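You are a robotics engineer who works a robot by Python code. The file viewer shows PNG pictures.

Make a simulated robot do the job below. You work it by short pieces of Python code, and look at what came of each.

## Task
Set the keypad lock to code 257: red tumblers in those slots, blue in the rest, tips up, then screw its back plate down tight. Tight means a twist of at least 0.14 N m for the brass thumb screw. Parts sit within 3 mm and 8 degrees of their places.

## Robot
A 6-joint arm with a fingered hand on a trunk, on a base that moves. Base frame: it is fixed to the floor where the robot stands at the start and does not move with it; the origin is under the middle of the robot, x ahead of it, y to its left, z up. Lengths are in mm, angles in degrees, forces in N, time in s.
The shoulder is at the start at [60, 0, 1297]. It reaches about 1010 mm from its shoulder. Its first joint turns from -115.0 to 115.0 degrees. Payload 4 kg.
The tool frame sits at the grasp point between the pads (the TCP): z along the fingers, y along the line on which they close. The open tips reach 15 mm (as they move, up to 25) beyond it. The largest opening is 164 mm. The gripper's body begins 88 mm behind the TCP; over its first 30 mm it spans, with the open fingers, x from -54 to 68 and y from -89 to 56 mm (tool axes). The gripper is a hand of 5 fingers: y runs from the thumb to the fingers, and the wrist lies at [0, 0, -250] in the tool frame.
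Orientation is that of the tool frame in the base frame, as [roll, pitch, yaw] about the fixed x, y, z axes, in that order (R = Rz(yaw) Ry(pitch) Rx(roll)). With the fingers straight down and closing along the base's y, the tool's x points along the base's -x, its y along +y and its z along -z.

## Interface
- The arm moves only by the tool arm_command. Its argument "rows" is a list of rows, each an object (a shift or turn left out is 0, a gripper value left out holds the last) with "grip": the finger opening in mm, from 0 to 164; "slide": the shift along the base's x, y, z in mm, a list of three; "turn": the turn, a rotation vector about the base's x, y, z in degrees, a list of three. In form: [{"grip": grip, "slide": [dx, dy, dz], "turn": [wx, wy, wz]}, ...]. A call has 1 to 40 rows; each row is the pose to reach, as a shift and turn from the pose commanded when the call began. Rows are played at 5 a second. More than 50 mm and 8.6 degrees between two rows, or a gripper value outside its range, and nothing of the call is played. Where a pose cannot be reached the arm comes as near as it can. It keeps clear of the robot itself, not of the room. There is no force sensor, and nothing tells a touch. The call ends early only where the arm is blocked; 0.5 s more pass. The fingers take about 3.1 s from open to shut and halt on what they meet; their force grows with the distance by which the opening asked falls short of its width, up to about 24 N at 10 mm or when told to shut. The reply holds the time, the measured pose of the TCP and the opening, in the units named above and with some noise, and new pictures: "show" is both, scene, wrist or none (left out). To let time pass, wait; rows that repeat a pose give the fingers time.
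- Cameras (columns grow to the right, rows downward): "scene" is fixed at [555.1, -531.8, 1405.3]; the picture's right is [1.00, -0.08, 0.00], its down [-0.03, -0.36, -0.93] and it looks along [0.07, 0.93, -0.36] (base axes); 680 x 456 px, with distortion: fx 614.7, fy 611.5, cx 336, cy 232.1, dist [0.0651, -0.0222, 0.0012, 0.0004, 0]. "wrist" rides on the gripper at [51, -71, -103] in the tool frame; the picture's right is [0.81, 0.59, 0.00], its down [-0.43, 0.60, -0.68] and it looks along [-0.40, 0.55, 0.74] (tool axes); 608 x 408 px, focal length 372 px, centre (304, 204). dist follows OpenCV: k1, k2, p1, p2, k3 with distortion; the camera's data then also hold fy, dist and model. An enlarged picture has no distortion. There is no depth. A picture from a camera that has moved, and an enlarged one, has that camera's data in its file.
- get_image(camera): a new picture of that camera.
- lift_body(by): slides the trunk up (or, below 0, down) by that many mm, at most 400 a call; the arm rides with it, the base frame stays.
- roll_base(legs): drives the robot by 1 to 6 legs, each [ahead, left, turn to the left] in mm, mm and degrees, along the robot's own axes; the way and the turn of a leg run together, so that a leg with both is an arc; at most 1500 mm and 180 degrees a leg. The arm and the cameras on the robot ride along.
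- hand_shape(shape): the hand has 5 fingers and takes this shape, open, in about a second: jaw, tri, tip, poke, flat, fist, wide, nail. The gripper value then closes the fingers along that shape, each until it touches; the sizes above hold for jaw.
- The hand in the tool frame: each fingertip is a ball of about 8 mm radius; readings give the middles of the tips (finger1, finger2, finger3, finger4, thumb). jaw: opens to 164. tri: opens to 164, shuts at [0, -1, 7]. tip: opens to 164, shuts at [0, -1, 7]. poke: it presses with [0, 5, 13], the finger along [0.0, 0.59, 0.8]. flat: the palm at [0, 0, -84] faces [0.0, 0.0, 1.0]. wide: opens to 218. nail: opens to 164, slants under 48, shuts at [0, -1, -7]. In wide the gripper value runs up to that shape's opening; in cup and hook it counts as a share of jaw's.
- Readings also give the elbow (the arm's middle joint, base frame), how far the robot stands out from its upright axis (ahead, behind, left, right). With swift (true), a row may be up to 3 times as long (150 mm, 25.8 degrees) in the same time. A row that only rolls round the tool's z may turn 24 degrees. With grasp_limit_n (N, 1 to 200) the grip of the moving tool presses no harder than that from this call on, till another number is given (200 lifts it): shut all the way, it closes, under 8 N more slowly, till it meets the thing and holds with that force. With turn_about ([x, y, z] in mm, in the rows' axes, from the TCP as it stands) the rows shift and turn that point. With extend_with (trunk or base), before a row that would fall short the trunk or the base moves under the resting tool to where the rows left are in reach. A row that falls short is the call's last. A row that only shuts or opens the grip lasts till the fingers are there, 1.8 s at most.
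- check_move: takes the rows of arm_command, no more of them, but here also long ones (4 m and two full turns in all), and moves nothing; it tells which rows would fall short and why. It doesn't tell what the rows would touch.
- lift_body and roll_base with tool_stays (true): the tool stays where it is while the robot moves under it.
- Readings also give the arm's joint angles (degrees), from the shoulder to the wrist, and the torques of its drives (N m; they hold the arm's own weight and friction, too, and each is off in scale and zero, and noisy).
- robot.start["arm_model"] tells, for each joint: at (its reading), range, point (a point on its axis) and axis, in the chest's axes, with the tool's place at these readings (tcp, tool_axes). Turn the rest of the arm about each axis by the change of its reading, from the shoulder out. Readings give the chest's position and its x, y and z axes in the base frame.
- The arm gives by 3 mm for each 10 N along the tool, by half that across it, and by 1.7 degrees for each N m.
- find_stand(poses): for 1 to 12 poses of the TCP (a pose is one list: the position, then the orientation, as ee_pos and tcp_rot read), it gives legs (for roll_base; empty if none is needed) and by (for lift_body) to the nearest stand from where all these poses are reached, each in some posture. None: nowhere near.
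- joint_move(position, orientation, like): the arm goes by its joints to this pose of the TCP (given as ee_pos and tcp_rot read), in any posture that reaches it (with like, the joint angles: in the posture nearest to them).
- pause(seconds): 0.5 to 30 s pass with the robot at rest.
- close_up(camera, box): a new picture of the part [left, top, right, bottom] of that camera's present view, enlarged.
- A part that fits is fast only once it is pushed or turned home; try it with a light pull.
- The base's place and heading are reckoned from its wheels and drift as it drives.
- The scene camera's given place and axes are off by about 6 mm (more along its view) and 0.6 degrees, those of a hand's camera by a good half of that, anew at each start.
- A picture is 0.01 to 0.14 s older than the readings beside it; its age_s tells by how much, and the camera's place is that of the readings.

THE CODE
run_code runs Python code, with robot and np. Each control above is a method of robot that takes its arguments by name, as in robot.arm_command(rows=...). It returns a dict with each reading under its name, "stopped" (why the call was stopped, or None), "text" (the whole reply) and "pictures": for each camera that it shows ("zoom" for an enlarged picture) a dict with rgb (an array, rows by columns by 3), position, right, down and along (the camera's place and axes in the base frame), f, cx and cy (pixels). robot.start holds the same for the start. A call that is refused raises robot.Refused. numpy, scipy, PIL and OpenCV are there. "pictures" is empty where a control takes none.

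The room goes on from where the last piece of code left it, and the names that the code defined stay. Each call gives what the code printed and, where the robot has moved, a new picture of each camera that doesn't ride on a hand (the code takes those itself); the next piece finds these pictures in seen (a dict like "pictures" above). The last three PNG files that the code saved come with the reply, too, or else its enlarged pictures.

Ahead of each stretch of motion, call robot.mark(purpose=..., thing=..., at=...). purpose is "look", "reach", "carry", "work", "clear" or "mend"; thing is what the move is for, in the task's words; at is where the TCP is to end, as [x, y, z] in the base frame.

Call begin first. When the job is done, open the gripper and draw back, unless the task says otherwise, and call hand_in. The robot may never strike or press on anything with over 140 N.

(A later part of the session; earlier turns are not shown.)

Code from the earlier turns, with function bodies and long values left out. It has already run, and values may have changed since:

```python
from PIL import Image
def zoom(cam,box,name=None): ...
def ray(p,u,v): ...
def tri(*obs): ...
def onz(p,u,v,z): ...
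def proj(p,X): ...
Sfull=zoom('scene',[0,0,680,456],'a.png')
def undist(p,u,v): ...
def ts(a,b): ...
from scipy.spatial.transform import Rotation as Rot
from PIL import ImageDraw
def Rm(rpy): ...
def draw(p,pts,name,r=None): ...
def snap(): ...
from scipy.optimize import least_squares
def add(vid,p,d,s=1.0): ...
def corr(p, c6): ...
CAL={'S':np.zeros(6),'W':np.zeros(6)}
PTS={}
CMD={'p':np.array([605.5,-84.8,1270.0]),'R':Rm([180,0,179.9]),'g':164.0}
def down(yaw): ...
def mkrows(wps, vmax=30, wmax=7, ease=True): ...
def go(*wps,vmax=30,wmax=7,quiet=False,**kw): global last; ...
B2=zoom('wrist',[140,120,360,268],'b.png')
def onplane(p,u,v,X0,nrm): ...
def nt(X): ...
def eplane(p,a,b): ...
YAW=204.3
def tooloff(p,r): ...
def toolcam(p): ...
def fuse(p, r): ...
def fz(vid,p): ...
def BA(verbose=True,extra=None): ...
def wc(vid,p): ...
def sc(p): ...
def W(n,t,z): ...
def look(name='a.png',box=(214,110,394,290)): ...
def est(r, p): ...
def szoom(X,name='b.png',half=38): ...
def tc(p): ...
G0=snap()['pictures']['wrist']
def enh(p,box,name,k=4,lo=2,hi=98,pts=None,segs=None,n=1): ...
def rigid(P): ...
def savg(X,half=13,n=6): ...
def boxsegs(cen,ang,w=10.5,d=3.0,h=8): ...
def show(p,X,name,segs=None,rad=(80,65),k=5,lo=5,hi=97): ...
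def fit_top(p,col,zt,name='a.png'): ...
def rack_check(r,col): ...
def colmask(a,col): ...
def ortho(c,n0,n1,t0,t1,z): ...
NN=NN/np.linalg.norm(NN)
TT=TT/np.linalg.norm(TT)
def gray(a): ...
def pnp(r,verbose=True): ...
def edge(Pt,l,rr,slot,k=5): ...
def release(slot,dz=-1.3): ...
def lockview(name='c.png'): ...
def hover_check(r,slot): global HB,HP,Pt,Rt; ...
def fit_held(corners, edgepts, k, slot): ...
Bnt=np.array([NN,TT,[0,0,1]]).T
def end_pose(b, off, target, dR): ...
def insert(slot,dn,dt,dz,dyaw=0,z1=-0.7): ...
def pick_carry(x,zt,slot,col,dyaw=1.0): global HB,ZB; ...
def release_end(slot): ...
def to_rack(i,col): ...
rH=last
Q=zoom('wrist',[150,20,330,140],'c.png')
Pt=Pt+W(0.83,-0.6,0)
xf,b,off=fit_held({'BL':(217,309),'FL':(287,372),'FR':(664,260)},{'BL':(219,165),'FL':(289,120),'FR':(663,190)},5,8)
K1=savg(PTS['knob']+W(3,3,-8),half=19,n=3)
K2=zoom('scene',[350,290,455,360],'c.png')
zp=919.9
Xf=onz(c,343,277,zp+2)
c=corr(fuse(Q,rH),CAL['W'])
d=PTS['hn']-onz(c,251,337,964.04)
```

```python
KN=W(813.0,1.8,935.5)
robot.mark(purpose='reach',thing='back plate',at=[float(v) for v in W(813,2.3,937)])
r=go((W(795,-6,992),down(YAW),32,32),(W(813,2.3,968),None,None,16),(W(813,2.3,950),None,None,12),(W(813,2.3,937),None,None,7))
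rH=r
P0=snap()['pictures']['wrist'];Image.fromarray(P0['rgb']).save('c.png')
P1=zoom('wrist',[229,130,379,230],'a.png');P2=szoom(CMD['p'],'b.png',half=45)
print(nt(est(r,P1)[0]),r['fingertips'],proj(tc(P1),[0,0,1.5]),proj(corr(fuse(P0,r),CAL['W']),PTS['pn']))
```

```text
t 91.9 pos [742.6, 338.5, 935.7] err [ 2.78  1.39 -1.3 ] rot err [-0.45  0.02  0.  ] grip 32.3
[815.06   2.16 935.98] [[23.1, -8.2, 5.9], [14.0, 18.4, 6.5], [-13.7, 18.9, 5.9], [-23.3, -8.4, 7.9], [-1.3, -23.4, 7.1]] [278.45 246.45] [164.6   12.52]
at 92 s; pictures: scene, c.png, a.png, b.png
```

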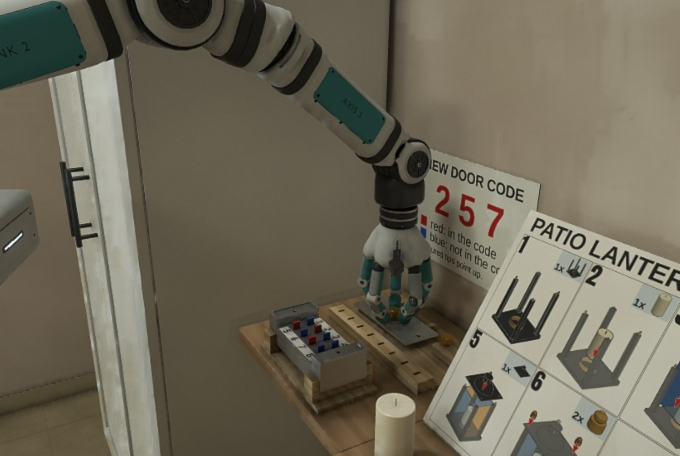

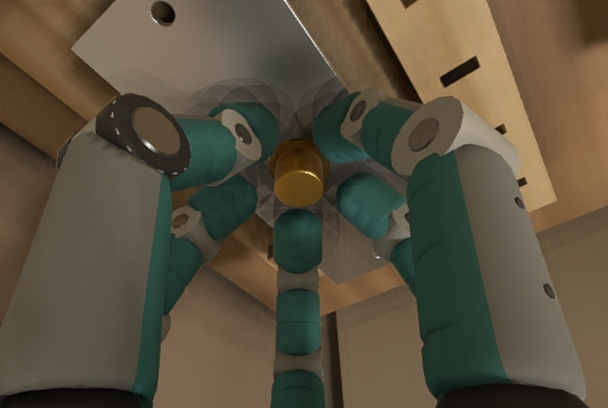

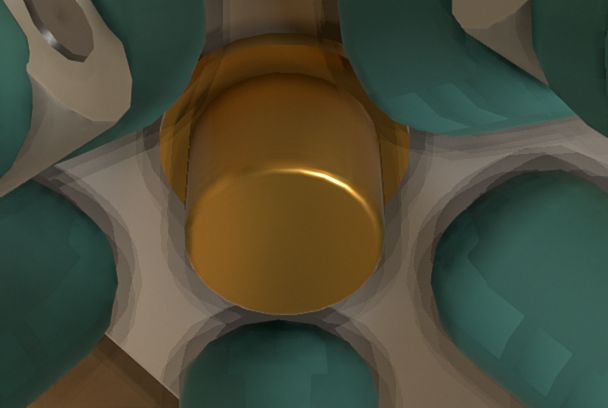

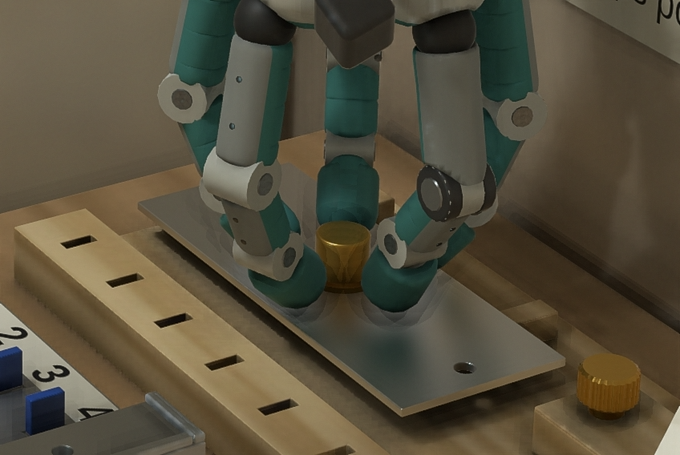

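```python
p0=CMD['p']+W(-0.9,0,0.5)
r=go((p0,None,None),(None,None,0),grasp_limit_n=18)
print(r['fingertips'])
LC=(PTS['hf']+PTS['hn'])/2;lc=nt(LC);print(lc)
robot.mark(purpose='carry',thing='back plate onto the lock',at=[float(v) for v in W(lc[0],lc[1],984)])
r=go((p0+W(0,0,10),None,None,5),(p0+W(0,0,40),None,None,15),(W(795,-2,1003),None,None,22),(W(lc[0]+14,lc[1]+4,1004),None,None,28),(W(lc[0],lc[1],1000),None,None,10),(W(lc[0],lc[1],992),None,None,5))
rH=r
P0=snap()['pictures']['wrist'];Image.fromarray(P0['rgb']).save('c.png')
lockview('a.png');P3=zoom('wrist',[60,0,240,120],'b.png');print(nt(est(r,P0)[0]),r['fingertips'])
```

```text
t 93.9 pos [738.6, 338.0, 938.0] err [-0.4   1.26  0.5 ] rot err [-0.45  0.02  0.1 ] grip 14.9
[[14.0, -3.6, 6.3], [8.4, 10.1, 6.2], [-7.9, 10.3, 5.7], [-13.3, -3.5, 7.1], [-0.1, -13.3, 4.5]]
[645.19 -41.61 964.04]
t 97.4 pos [604.2, 228.5, 992.5] err [-0.82  0.55  0.5 ] rot err [-0.45  0.02  0.  ] grip 14.9
[645.77 -40.98 992.37] [[14.0, -3.6, 6.3], [8.4, 10.1, 6.2], [-6.7, 11.0, 6.2], [-13.4, -3.0, 6.7], [-0.1, -13.3, 4.5]]
at 97 s; pictures: scene, c.png, a.png, b.png
```

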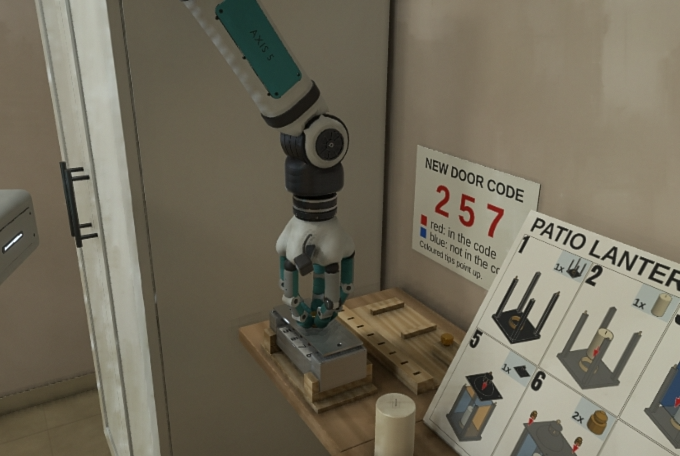

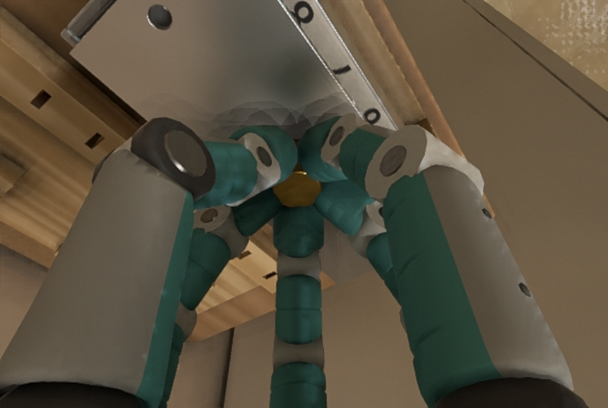

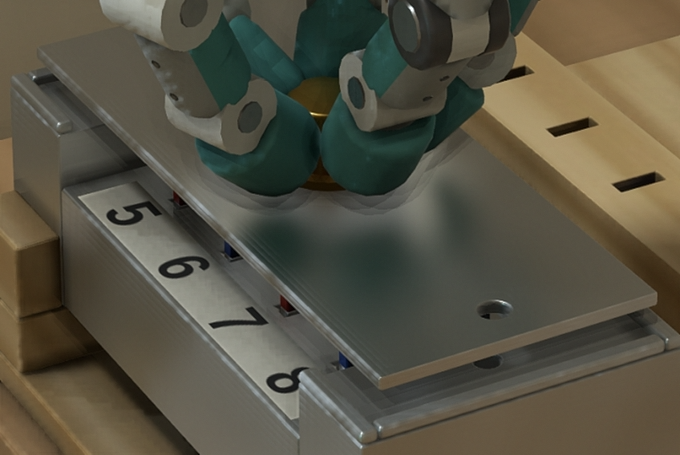

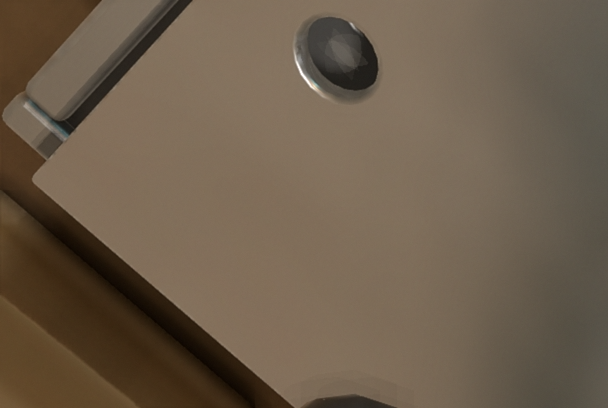

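```python
LV=lockview('a.png')
PM={'hn':(0,-66.7),'hf':(0,66.7),'NL':(-30.3,-76.6),'NR':(30.3,-76.6),'FL':(-30.3,76.6),'FR':(30.3,76.6)}
def fit_plate(sobs,wobs,r,zoff=17.5):
    Pe,Re=est(r,wobs[0][0])
    def pt(x,n): return LC+Bnt@(x[:3]+Rot.from_euler('xyz',x[3:6],degrees=True).as_matrix()@np.array([PM[n][0]+np.sign(PM[n][0])*x[9],PM[n][1]+(0 if n[0]=='h' else np.sign(PM[n][1])*x[10]),0]))
    def res(x):
        o=list(x[6:9]/.7)+[x[9]/.3,x[10]/.3]+list((x[:3]-(nt(Pe-LC)+x[6:9]+[0,0,-zoff]))/np.array([.8,.8,.8]))+list(x[3:6]/3)
        for p,n,uv in sobs: o+=list((proj(sc(p),pt(x,n))-uv)/1.2)
        for p,n,uv in wobs: o+=list((proj(corr(fuse(p,r),CAL['W']),pt(x,n)-Bnt@x[6:9])-uv)/2.0)
        return np.array(o)
    s=least_squares(res,np.r_[0,0,10,np.zeros(8)]);C=np.linalg.inv(s.jac.T@s.jac)
    print('plate',s.x,'\n+-',np.sqrt(np.diag(C)),'cost',s.cost);return s.x
xp=fit_plate([(LV,'FL',(38,48)),(LV,'NL',(382,377)),(LV,'NR',(657,293)),(LV,'hn',(494.5,309))],[(P3,'hn',(338,58.5)),(P3,'NR',(31,180))],rH)
print(proj(sc(LV),PTS['hn']))
Q1=zoom('scene',[300,325,372,373],'a.png');Q2=zoom('scene',[262,295,334,343],'b.png')
```

```text
plate [ 0.89  0.43 10.4  -0.31 -0.17  0.73  0.01 -0.36 -0.42  0.41  0.19] 
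+- [0.36 0.61 0.42 0.16 0.35 0.13 0.35 0.6  0.48 0.15 0.15] cost 2.572192463973945
[488.41 361.17]
at 97 s; pictures: a.png, b.png
```

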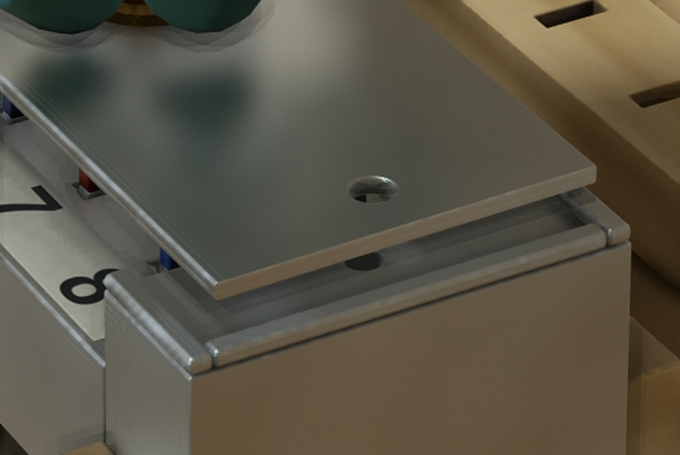

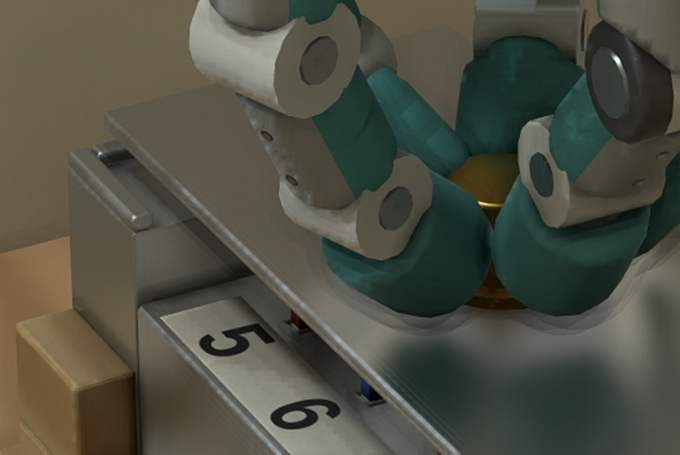

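```python
p0=CMD['p'].copy();R1=Rot.from_rotvec(np.radians(Bnt@[0.3,0.1,-0.6])).as_matrix()@CMD['R']
r=go((p0+W(-0.8,-0.4,-3),R1,None,2),(p0+W(-0.8,-0.4,-7.9),None,None,1.7))
rH=r
Q1=zoom('scene',[300,325,372,373],'a.png');Q2=zoom('scene',[262,295,334,343],'b.png');P3=zoom('wrist',[40,0,220,120],'c.png')
print(nt(est(r,P3)[0]),r['fingertips'],proj(sc(Q1),PTS['hn']+W(0,0,2.8)))
```

```text
t 98.7 pos [604.9, 227.4, 986.5] err [0.45 0.15 2.4 ] rot err [-0.14 -0.17  0.1 ] grip 14.8
[644.21 -42.46 985.86] [[14.0, -3.6, 6.3], [8.4, 10.1, 6.2], [-6.7, 11.0, 6.2], [-13.4, -3.0, 6.7], [-0.1, -13.3, 4.5]] [364.8  242.23]
at 99 s; pictures: scene, a.png, b.png, c.png
```

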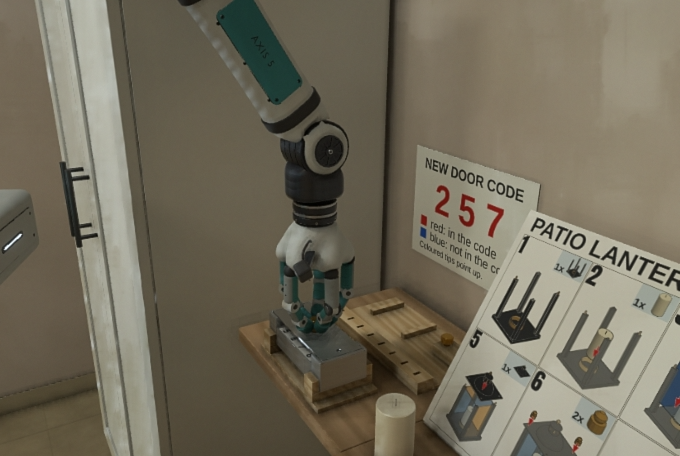

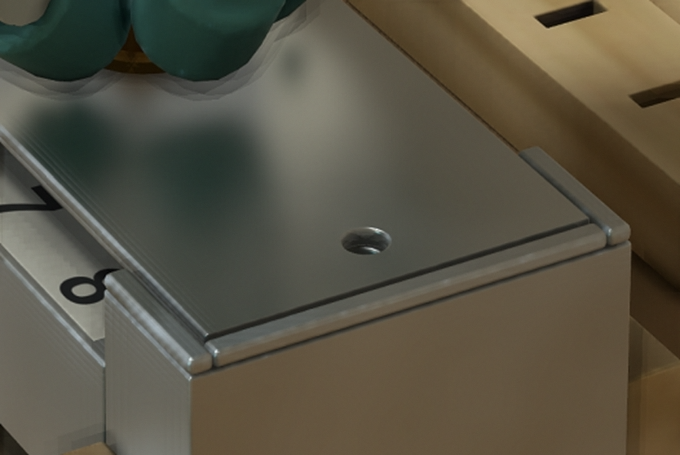

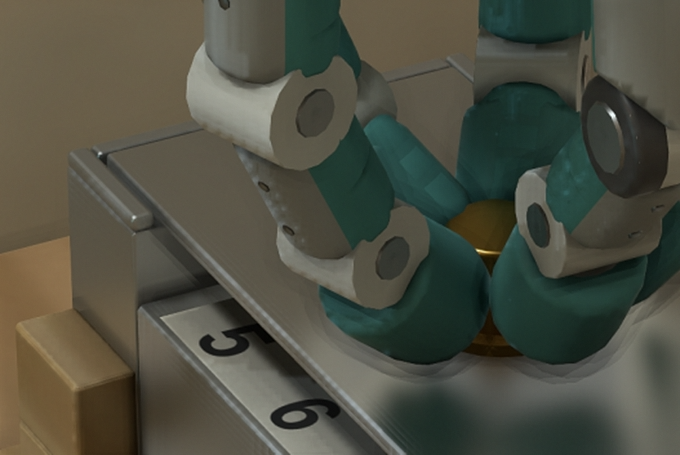

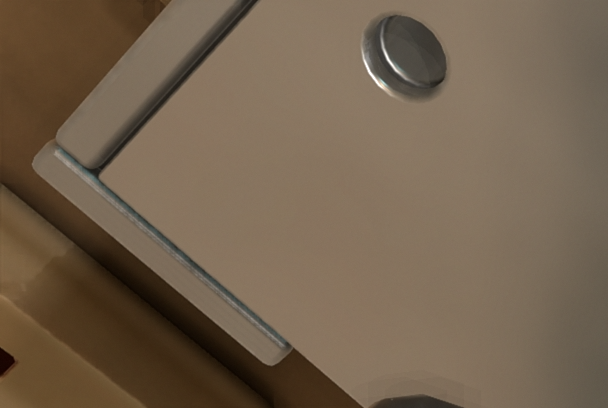

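```python
p0=CMD['p'].copy()
robot.mark(purpose='clear',thing='back plate',at=[float(v) for v in p0+W(0,0,24)])
go((p0+W(0,0,0.8),None,32),(None,None,32),(p0+W(0,0,24),None,34,12))
robot.mark(purpose='reach',thing='thumb screw',at=[float(v) for v in W(829.5,-111,938)])
r=go((W(810,-104,1004),down(187),34,32),(W(829.5,-111,985),down(185),34,14))
rH=r
U0=snap()['pictures']['wrist'];Image.fromarray(U0['rgb']).save('c.png')
U1=zoom('wrist',[190,20,370,160],'a.png');U2=szoom(PTS['scA']+W(0,0,-8),'b.png',half=19)
print(nt(est(r,U0)[0]))
for n in ('scA','scB'): print(proj(corr(fuse(U1,r),CAL['W']),PTS[n]))
```

```text
t 100.9 pos [603.4, 228.6, 1008.1] err [-1.05  1.35  0.  ] rot err [-0.14 -0.17  0.1 ] grip 34.1
t 103.1 pos [799.4, 241.6, 983.7] err [-2.14  0.93 -1.3 ] rot err [-0.23  0.28  0.1 ] grip 34.1
[ 828.69 -110.38  983.7 ]
[350.36 312.39]
[ 88.92 161.76]
at 103 s; pictures: scene, c.png, a.png, b.png
```

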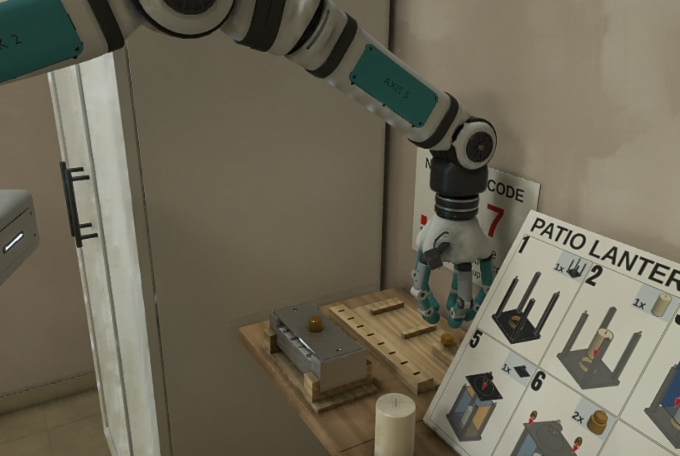

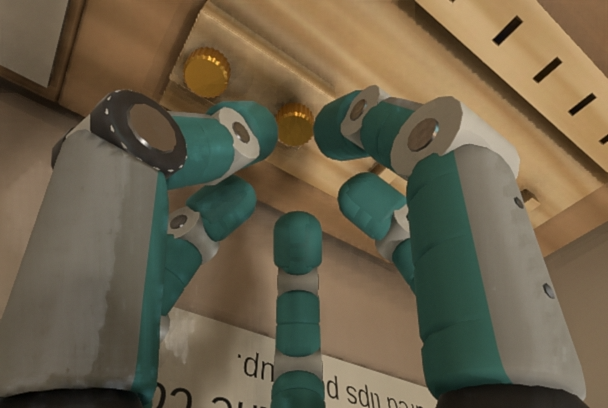

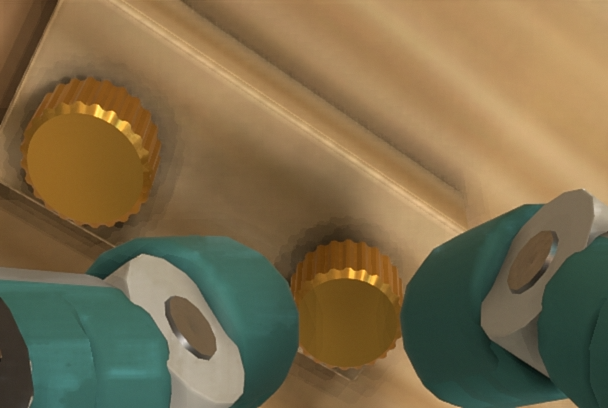

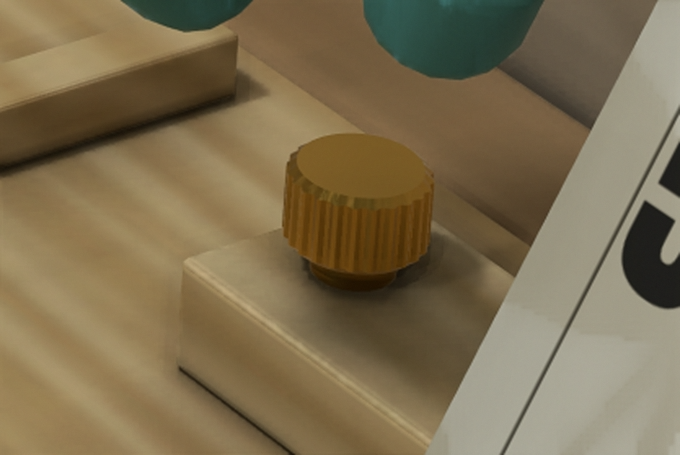

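```python
cU=corr(fuse(U1,rH),CAL['W'])
XA,e=tri((cU,346.5,323),(sc(U2),361.5,165.5));print(nt(XA),e)
XB=onz(cU,85,168,XA[2]);print(nt(XB))
c=sc(U2);d=(XA-c['position'])@c['along'];s=d/c['f'];print('dia',150*s,'mm/px',s)
vd=np.array([XA[0]-555,XA[1]+532,0]);vd/=np.linalg.norm(vd)
for n,uv,rad in [('head bottom',(357,275),9.6),('collar bottom',(354,291),5.9)]: print(n,onplane(c,*uv,XA-vd*rad,vd)[2]-XA[2])
print('collar dia',90*s)
# cabinet side and poster edge from the wrist view
c0=corr(fuse(U0,rH),CAL['W'])
Xc=tri((sc(Sfull),386,100),(sc(Sfull),382,280))
cs=sc(Sfull)
for uv in [(386,100),(381,280)]: print('cabinet/wall corner',nt(onplane(cs,*uv,W(912,0,0),NN)),nt(onplane(cs,*uv,W(890,0,0),NN)))
```

```text
[ 831.15 -110.45  938.47] [0.16814480709525412, 0.16814480709536048]
[ 831.44 -154.08  938.47]
dia 18.75870871374318 mm/px 0.12505805809162118
head bottom -10.052157181979055
collar bottom -14.5648680246494
collar dia 11.255225228245907
cabinet/wall corner [ 912.    193.65 1239.48] [ 890.    161.35 1245.4 ]
cabinet/wall corner [912.   187.7  888.72] [890.   155.61 906.96]
at 103 s; pictures: none, as the robot has not moved
```

```python
r=go((W(831.6,-110.8,955),None,None,16),(W(831.6,-110.8,941.3),None,None,7));rH=r
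P1=zoom('wrist',[229,130,379,230],'a.png');P2=szoom(CMD['p'],'b.png',half=40)
Pe,Re=est(r,P1);print(nt(Pe),r['fingertips'],proj(tc(P1),[0,0,Pe[2]-938.5]))
```

```text
t 104.3 pos [803.3, 241.8, 942.7] err [-0.07  0.08  1.4 ] rot err [-0.23  0.28  0.1 ] grip 34.1
[ 831.86 -111.    942.67] [[24.2, -7.9, 6.7], [15.0, 19.7, 7.2], [-15.3, 19.9, 6.8], [-23.5, -8.7, 7.7], [-0.5, -25.6, 6.0]] [278.64 227.01]
at 104 s; pictures: scene, a.png, b.png
```

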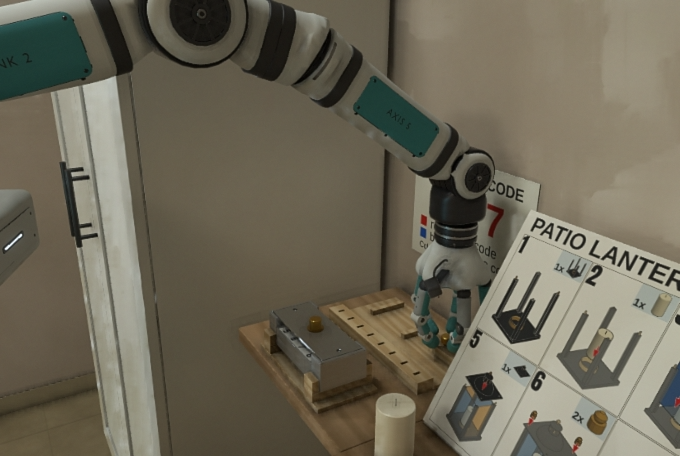

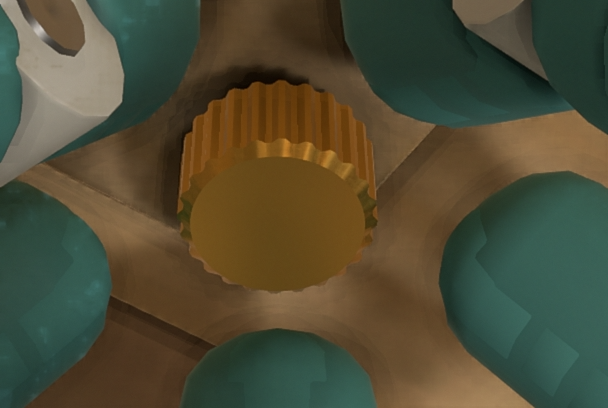

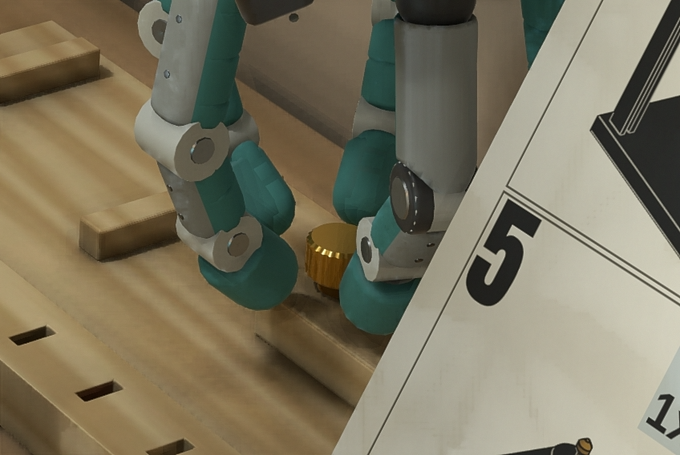

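```python
e1=eplane(sc(Sfull),(132,150),(156,400));e2=eplane(wc('w4',G0),(500,0),(608,76))
for zz in (600,900):
    X=np.linalg.solve([e1[1],e2[1],[0,0,1]],[e1[0]@e1[1],e2[0]@e2[1],zz]);print('cabinet edge',nt(X))
p0=CMD['p']+W(-0.3,0,-1.8)
r=go((p0,None,None),(None,None,0),grasp_limit_n=12);print(r['fingertips'],r['ee_pos'])
P1=zoom('wrist',[229,130,379,230])
hf=nt(PTS['hf'])
robot.mark(purpose='carry',thing='thumb screw to the far hole',at=[float(v) for v in W(hf[0],hf[1],990)])
r=go((p0+W(0,0,21),None,None,7),(p0+W(0,0,50),None,None,16),(W(800,-85,1012),down(195),None,25),(W(690,8,1014),down(255),None,30),(W(hf[0],hf[1],1010),down(276),None,18),(W(hf[0],hf[1],1003),None,None,7),wmax=8)
rH=r
U0=snap()['pictures']['wrist'];Image.fromarray(U0['rgb']).save('c.png')
HP=savg(PTS['hf']+W(0,0,10),half=22,n=4);Image.fromarray(HP['rgb'].astype(np.uint8)).save('a.png')
print(r['text'],nt(est(r,U0)[0]))
```

```text
cabinet edge [460.22 208.09 600.  ]
cabinet edge [463.4  203.08 900.  ]
t 105.8 pos [804.2, 241.4, 941.0] err [ 1.1 -0.2  1.5] rot err [-0.23  0.28  0.1 ] grip 12.0
[[12.8, -4.0, 7.3], [8.4, 11.7, 5.2], [-9.4, 12.4, 5.9], [-12.8, -4.5, 6.7], [0.0, -13.5, 6.7]] [804.2, 241.4, 941.0]
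t 110.1 pos [577.7, 290.8, 1003.1] err [0.31 2.09 0.1 ] rot err [-0.21  0.08  0.3 ] grip 11.4
t: 110.1
ee_pos: [577.7, 290.8, 1003.1]
tcp_rot: [179.9, -0.2, -83.7]
grip_width: 11.4
shape: jaw
fingertips: [[12.8, -4.0, 7.3], [8.4, 11.7, 5.2], [-9.4, 12.4, 5.9], [-12.8, -4.5, 6.7], [0.0, -13.5, 6.7]]
joint angles: [-34.4, 36.7, 0.0, 106.9, -0.1, 36.4, -152.0]
joint torques: [0.13, -19.68, 0.06, -6.51, 0.01, -0.08, 0.11]
elbow: [351.1, 137.6, 1559.0]
joints allow a turn about the tool's z of: [320.0, -20.0]
trunk travel left (down, up): [-825.0, 165.0]
robot x, y, heading: [93.1, 1.8, -0.1]
stands out: [587.0, 317.0, 352.0, 308.0]
chest position: [93.4, 1.8, 1297.3]
chest axes: [[1.0, -0.002, -0.0015], [0.002, 1.0, -0.0021], [0.0015, 0.0021, 1.0]] [ 646.52   27.03 1002.42]
at 110 s; pictures: scene, c.png, a.png
```

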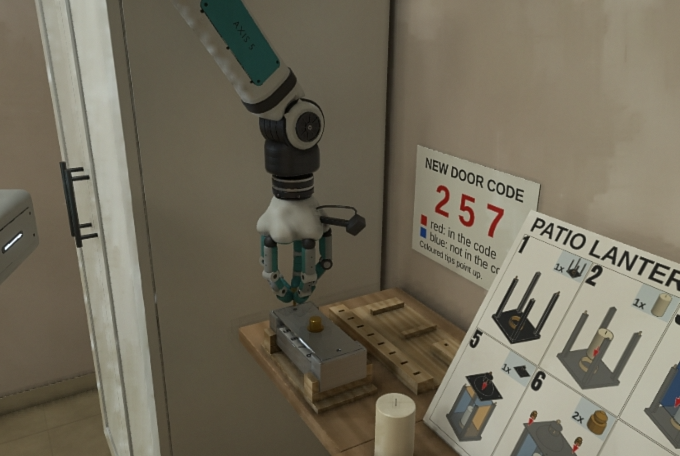

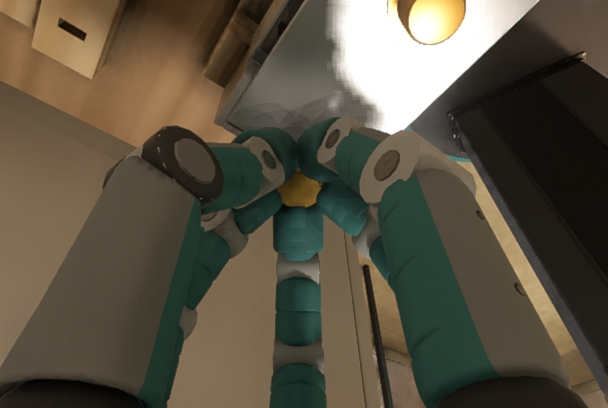

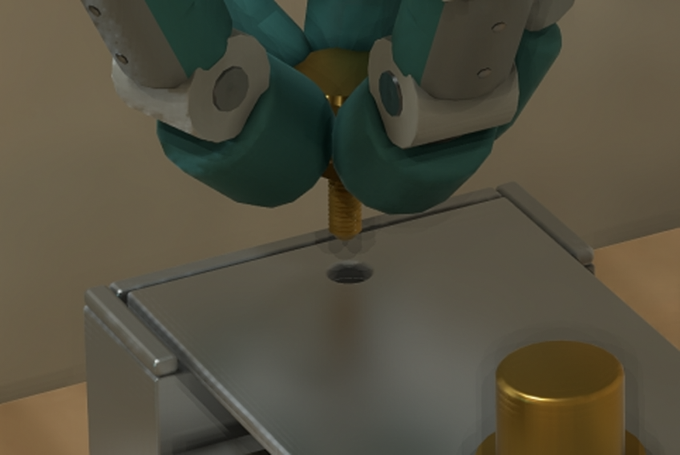

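```python
HP=savg(PTS['hf']+W(0,0,10),half=19,n=8)
H=PTS['hf']+W(0,0,2.8)
def circ(c,r,n=24): 
    q=[c+np.array([np.cos(a),np.sin(a),0])*r for a in np.linspace(0,2*np.pi,n+1)];return list(zip(q[:-1],q[1:]))
Pe,Re=est(rH,U0)
HB=show(HP,H+W(0,0,12),'a.png',[(H,H+W(0,0,30))]+circ(H,3.2),lo=0,hi=100,rad=(90,100),k=4);print(HB)
P4=zoom('wrist',[259,160,349,220],'b.png');P1b=Image.fromarray(P1['rgb']).save('c.png')
print(proj(sc(HP),Pe+W(0,0,-2.5)),proj(sc(HP),Pe+W(0,0,-30)),proj(sc(HP),H),proj(tc(P4),[0,0,2.5]))
```

```text
(249, 94, 429, 294)
[340.52  35.74] [343.74 230.96] [340.64 278.82] [261.54 194.95]
at 110 s; pictures: a.png, b.png, c.png
```

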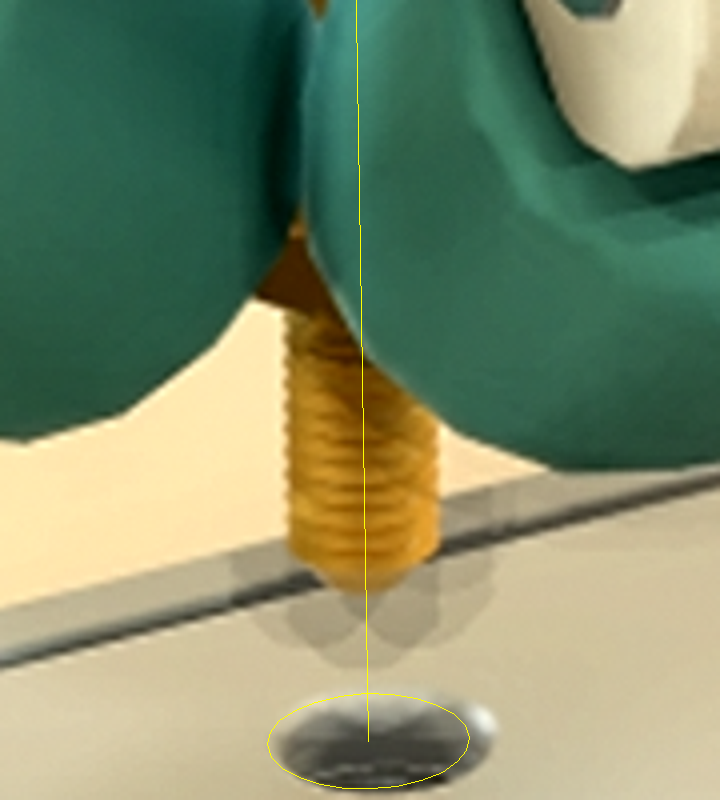

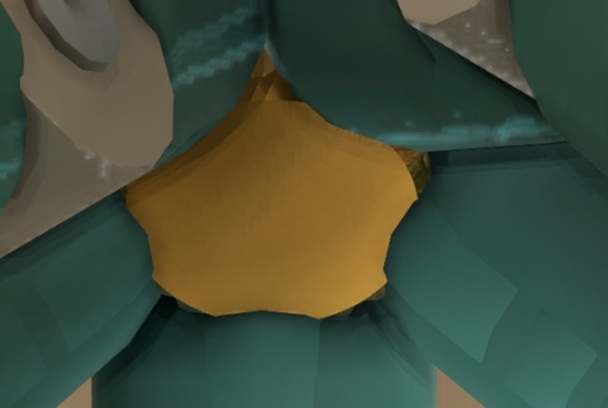

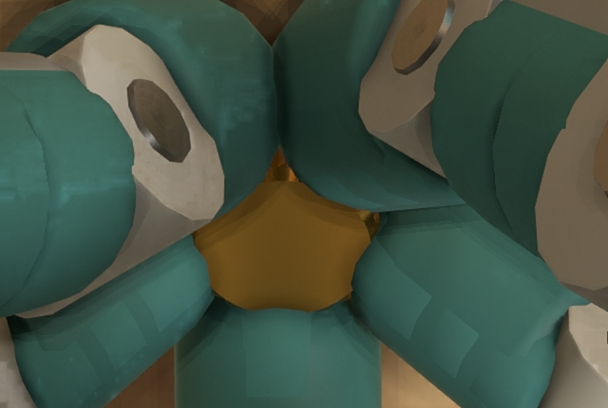

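```python
U1=zoom('wrist',[370,0,490,80],'a.png')
cU=corr(fuse(U1,rH),CAL['W'])
KT=LC+W(0.3,0,2.8+15.5)
im=Image.fromarray(U1['rgb']).copy();d=ImageDraw.Draw(im)
for a,b in circ(KT,8.9,48): d.line([tuple(proj(cU,a)),tuple(proj(cU,b))],fill=(255,0,0))
im.save('a.png')
K3=savg(KT+W(0,0,-6),half=19,n=2);c=sc(K3);im=Image.fromarray(K3['rgb'].astype(np.uint8));d=ImageDraw.Draw(im)
for a,b in circ(KT,8.9,48)+circ(KT+W(0,0,-13.5),11.7,48): d.line([tuple(proj(c,a)),tuple(proj(c,b))],fill=(255,0,0))
im.save('b.png');print(proj(cU,KT),proj(cU,KT+NN),proj(cU,KT+TT),proj(cU,KT+W(0,0,1)))
```

```text
[330.85  41.48] [319.44  30.46] [317.53  56.52] [335.47  46.52]
at 110 s; pictures: a.png, b.png
```

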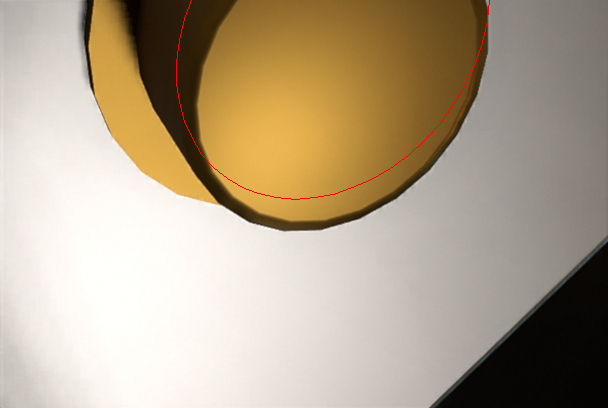

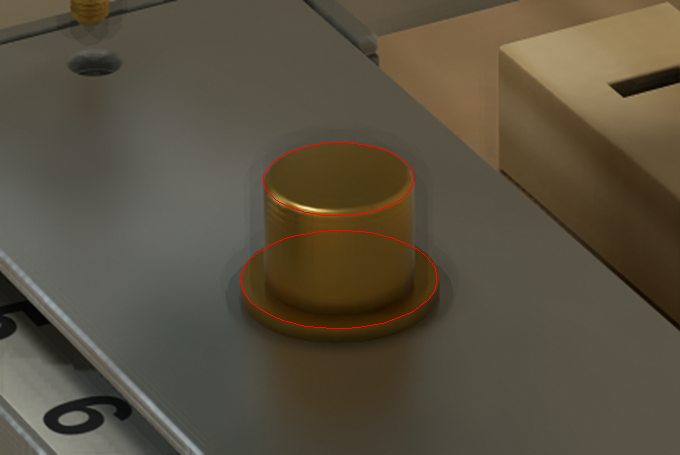

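```python
def screwview(H,name='a.png'):
    p=savg(H+W(0,0,10),half=19,n=3);Image.fromarray(p['rgb'].astype(np.uint8)).save(name);return p
p0=CMD['p']+W(-0.6,-2.0,0)
r=go((p0+W(0,0,-3),None,None,4),(p0+W(0,0,-11),None,None,2.7));rH=r
screwview(PTS['hf']);P4=zoom('wrist',[259,160,349,220],'b.png')
print(nt(est(r,P4)[0]),nt(CMD['p']),r['fingertips'],r['joint torques'])
```

```text
t 111.1 pos [577.7, 286.8, 993.5] err [0.03 0.15 1.5 ] rot err [-0.21  0.08  0.2 ] grip 11.5
[644.5   23.22 993.49] [644.46  23.14 992.  ] [[12.8, -4.0, 7.3], [8.4, 11.7, 5.2], [-9.4, 12.4, 5.9], [-12.8, -4.5, 6.7], [0.0, -13.5, 6.7]] [0.06, -16.64, 0.12, -4.9, -0.12, 0.05, 0.08]
at 111 s; pictures: scene, a.png, b.png
```

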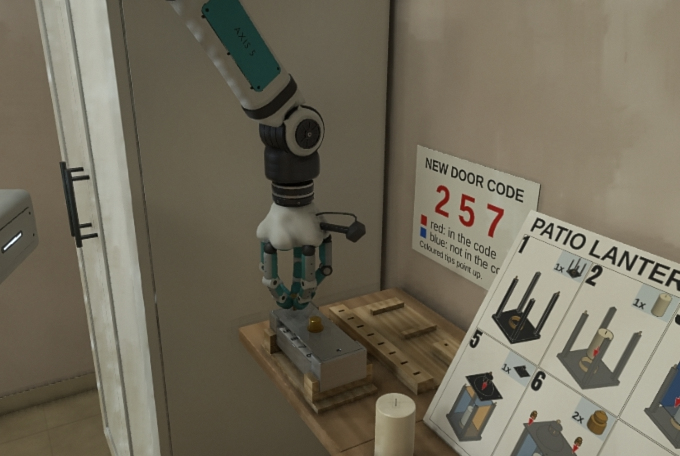

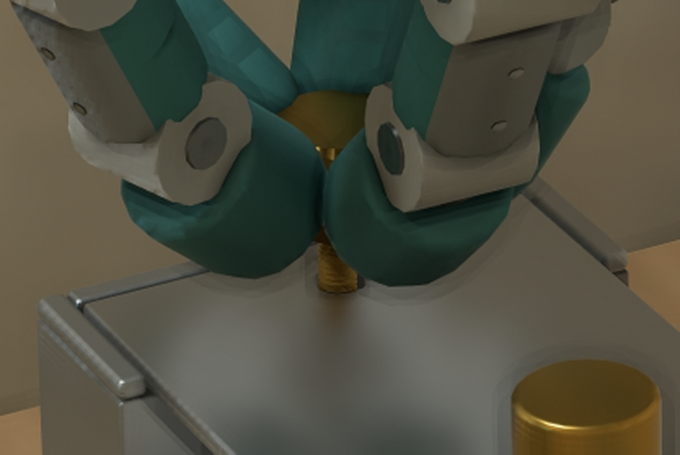

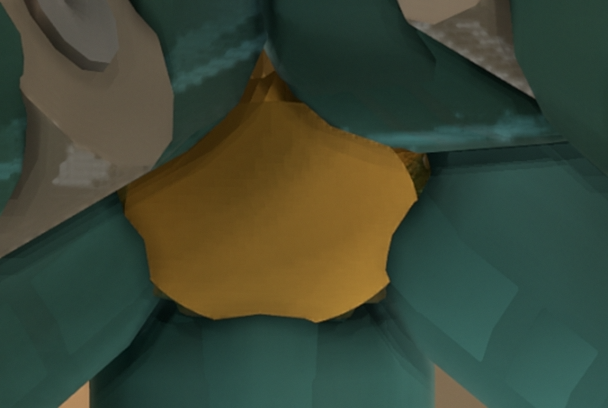

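```python
p0=CMD['p']+W(1.0,0.9,0)
r=go((p0+W(0,0,0.8),None,None,4),(p0+W(0,0,-2.0),None,None,1.5));rH=r
screwview(PTS['hf']);P4=zoom('wrist',[259,160,349,220],'b.png')
print(nt(est(r,P4)[0]),nt(CMD['p']),r['fingertips'],r['joint torques'])
```

```text
t 111.9 pos [578.1, 287.9, 991.9] err [-0.11  0.02  1.9 ] rot err [-0.21  0.08  0.2 ] grip 11.5
[645.38  24.54 991.93] [645.46  24.04 990.  ] [[12.8, -4.0, 7.3], [8.4, 11.7, 5.2], [-9.4, 12.4, 5.9], [-12.8, -4.5, 6.7], [0.0, -13.5, 6.7]] [0.33, -19.33, 0.08, -5.78, -0.18, -0.1, 0.07]
at 112 s; pictures: scene, a.png, b.png
```

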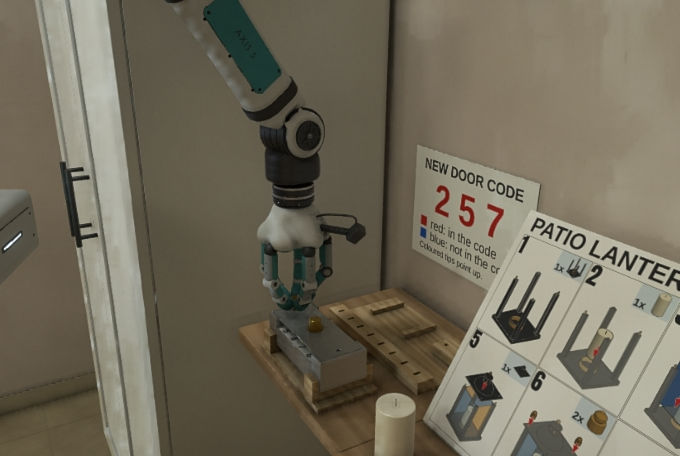

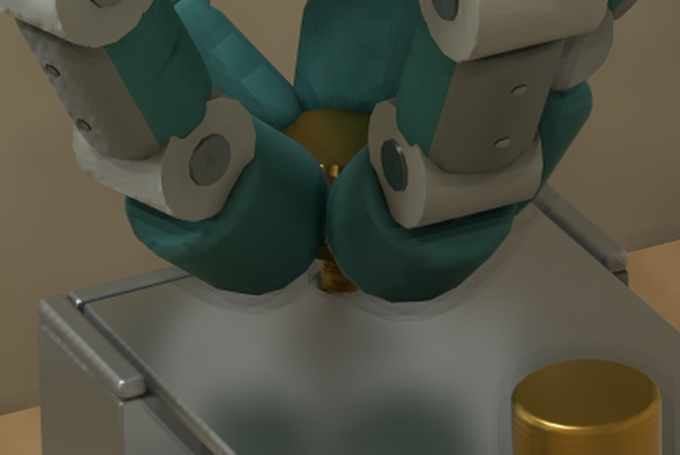

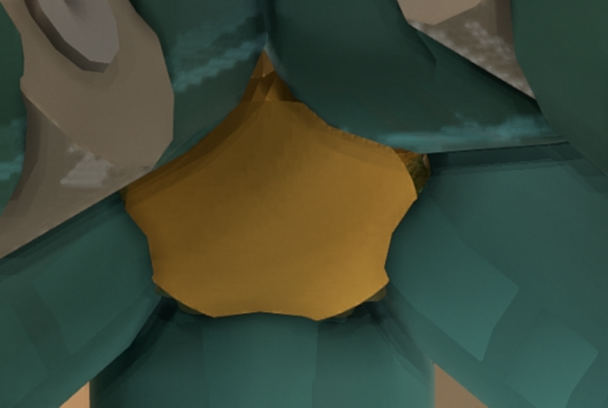

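```python
def state(r,H):
    screwview(H);P4=zoom('wrist',[259,160,349,220],'b.png')
    print('est',nt(est(r,P4)[0]),'cmd',nt(CMD['p']),r['fingertips'],r['joint torques'],r['tcp_rot'])
r=go((CMD['p']+W(0.2,0,-3.5),None,None,1.8));state(r,PTS['hf'])
```

```text
t 112.5 pos [578.2, 288.8, 990.2] err [-0.19  0.84  3.7 ] rot err [-0.2  -0.02  0.2 ] grip 11.8
est [646.14  24.57 990.13] cmd [645.66  24.04 986.5 ] [[12.8, -4.0, 7.3], [8.4, 11.7, 5.2], [-9.4, 12.4, 5.9], [-12.8, -4.5, 6.7], [0.0, -13.5, 6.7]] [-0.28, -16.88, -0.02, -5.41, -0.13, -0.25, 0.11] [-180.0, -0.2, -83.8]
at 113 s; pictures: scene, a.png, b.png
```

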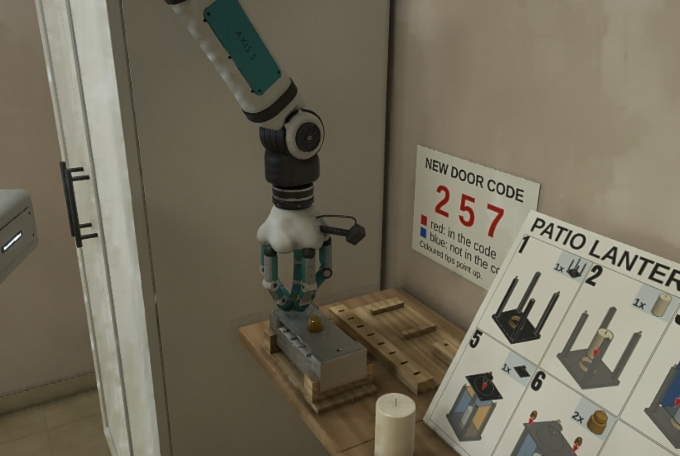

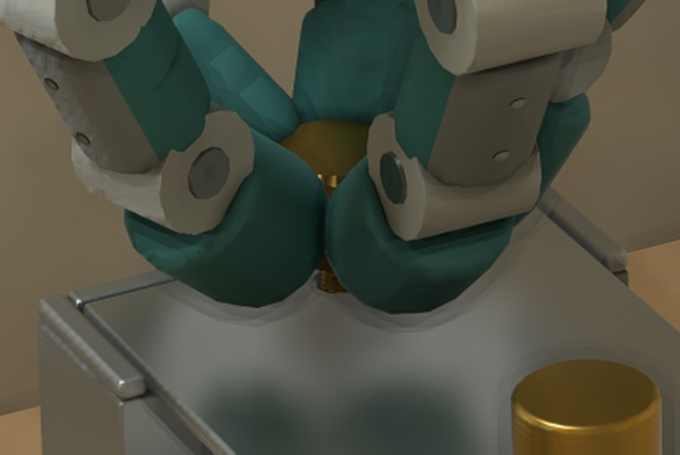

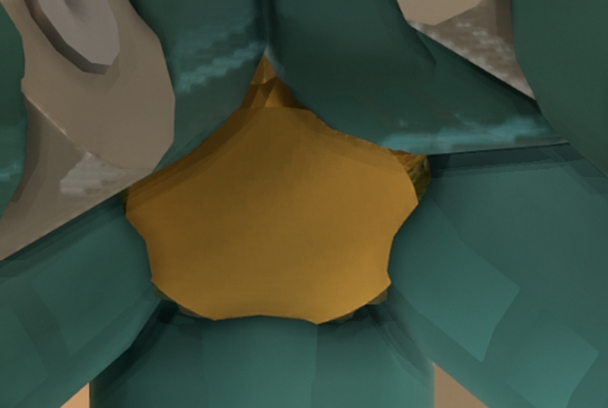

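```python
CY=276.0
def spin(dyaw,dz=0,grip=None,step=20,pre=None,post=None,dxy=(0,0),**kw):
    # roll about the vertical; pre/post are extra (dz,grip) rows before and after
    global CY,last
    g=CMD['g'];rows=[];z=0
    for dzi,gi in pre or []:
        z+=dzi;g=gi;rows.append({'grip':float(g),'slide':[0,0,float(z)],'turn':[0,0,0]})
    n=int(np.ceil(abs(dyaw)/step));d=W(dxy[0],dxy[1],0)
    if grip is not None: g=grip
    for i in range(1,n+1): rows.append({'grip':float(g),'slide':[float(d[0]*i/n),float(d[1]*i/n),float(z+dz*i/n)],'turn':[0,0,float(dyaw*i/n)]})
    z+=dz
    for dzi,gi in post or []:
        z+=dzi;g=gi;rows.append({'grip':float(g),'slide':[float(d[0]),float(d[1]),float(z)],'turn':[0,0,float(dyaw)]})
    r=robot.arm_command(rows=rows,**kw);last=r
    CY+=dyaw;CMD['p']=CMD['p']+d+[0,0,z];CMD['R']=down(CY);CMD['g']=g
    if r['stopped']: print('STOPPED',r['stopped'],r['text'])
    print('t',r['t'],'pos',nt(np.array(r['ee_pos'])),'cmd',nt(CMD['p']),'yaw',r['tcp_rot'][2],(CY+180)%360-180,'grip',r['grip_width'],'tq',r['joint torques'],'q7',r['joint angles'][-1])
    return r
robot.mark(purpose='work',thing='thumb screw in the far hole',at=[float(v) for v in CMD['p']])
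r=spin(-288,dz=-0.4);state(r,PTS['hf'])
```

```text
t 116.1 pos [645.45  25.49 988.8 ] cmd [645.66  24.04 986.1 ] yaw -11.9 -12.0 grip 12.7 tq [3.48, -18.48, -0.04, -6.74, -0.79, -0.62, 0.07] q7 135.7
est [644.68  25.91 988.63] cmd [645.66  24.04 986.1 ] [[12.8, -4.0, 7.3], [7.8, 11.8, 5.8], [-9.4, 12.4, 5.9], [-12.8, -4.5, 6.7], [0.0, -13.5, 6.7]] [3.48, -18.48, -0.04, -6.74, -0.79, -0.62, 0.07] [179.9, 0.1, -11.9]
at 116 s; pictures: scene, a.png, b.png
```

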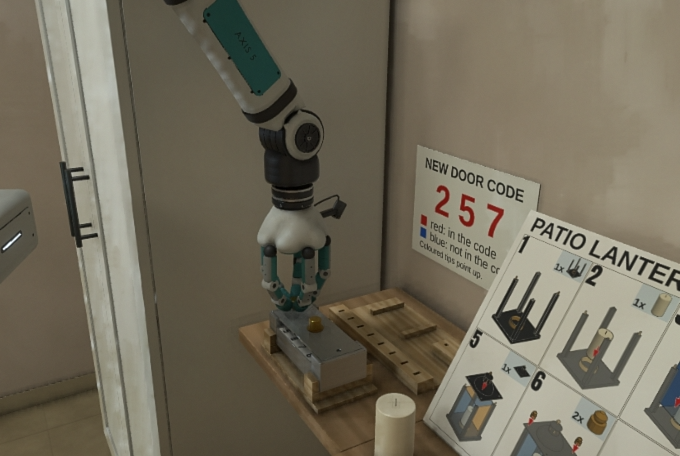

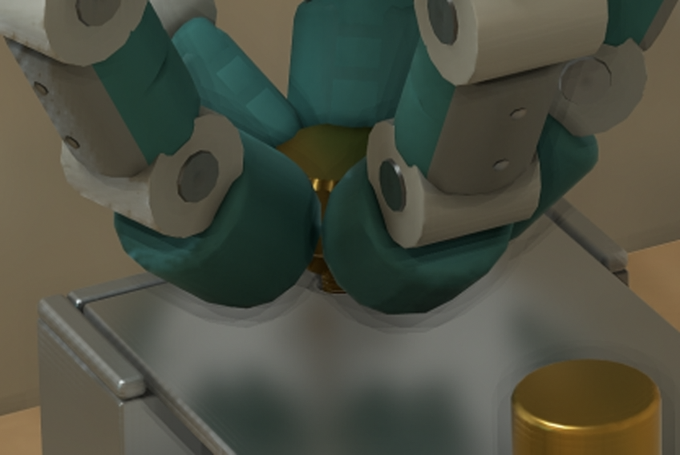

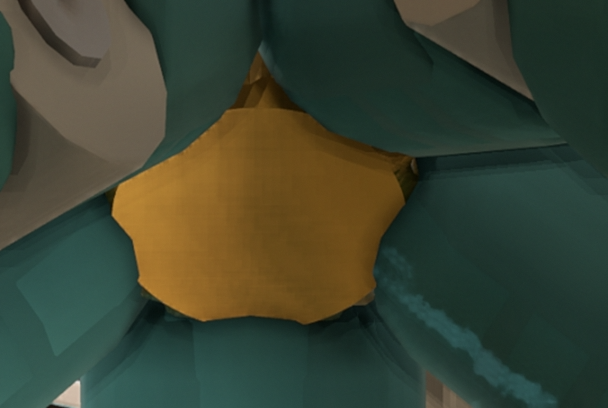

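```python
r=spin(300,dz=0,step=23.5,pre=[(1.2,20),(0.8,28),(0,28)],dxy=(-0.3,0.9));rH=r
SV=screwview(PTS['hf']);P1=zoom('wrist',[229,130,379,230],'b.png')
print(nt(est(r,P1)[0]),r['fingertips'],proj(tc(P1),[0,0,2.5]))
c=sc(SV)
for zz in (981.3,986,987): print(zz,proj(c,np.r_[PTS['hf'][:2],zz]))
```

```text
t 120.5 pos [643.59  25.02 989.2 ] cmd [645.36  24.94 988.1 ] yaw -71.5 -72.0 grip 29.4 tq [-0.12, -19.57, 0.05, -5.94, -0.13, -0.04, 0.1] q7 -163.8
[644.72  25.8  989.3 ] [[21.6, -6.5, 7.3], [12.5, 18.2, 7.0], [-13.5, 17.6, 6.9], [-20.6, -6.6, 6.3], [0.1, -21.8, 6.7]] [278.52 239.11]
981.3 [338.94 176.9 ]
986 [338.38 143.54]
987 [338.26 136.43]
at 120 s; pictures: scene, a.png, b.png
```

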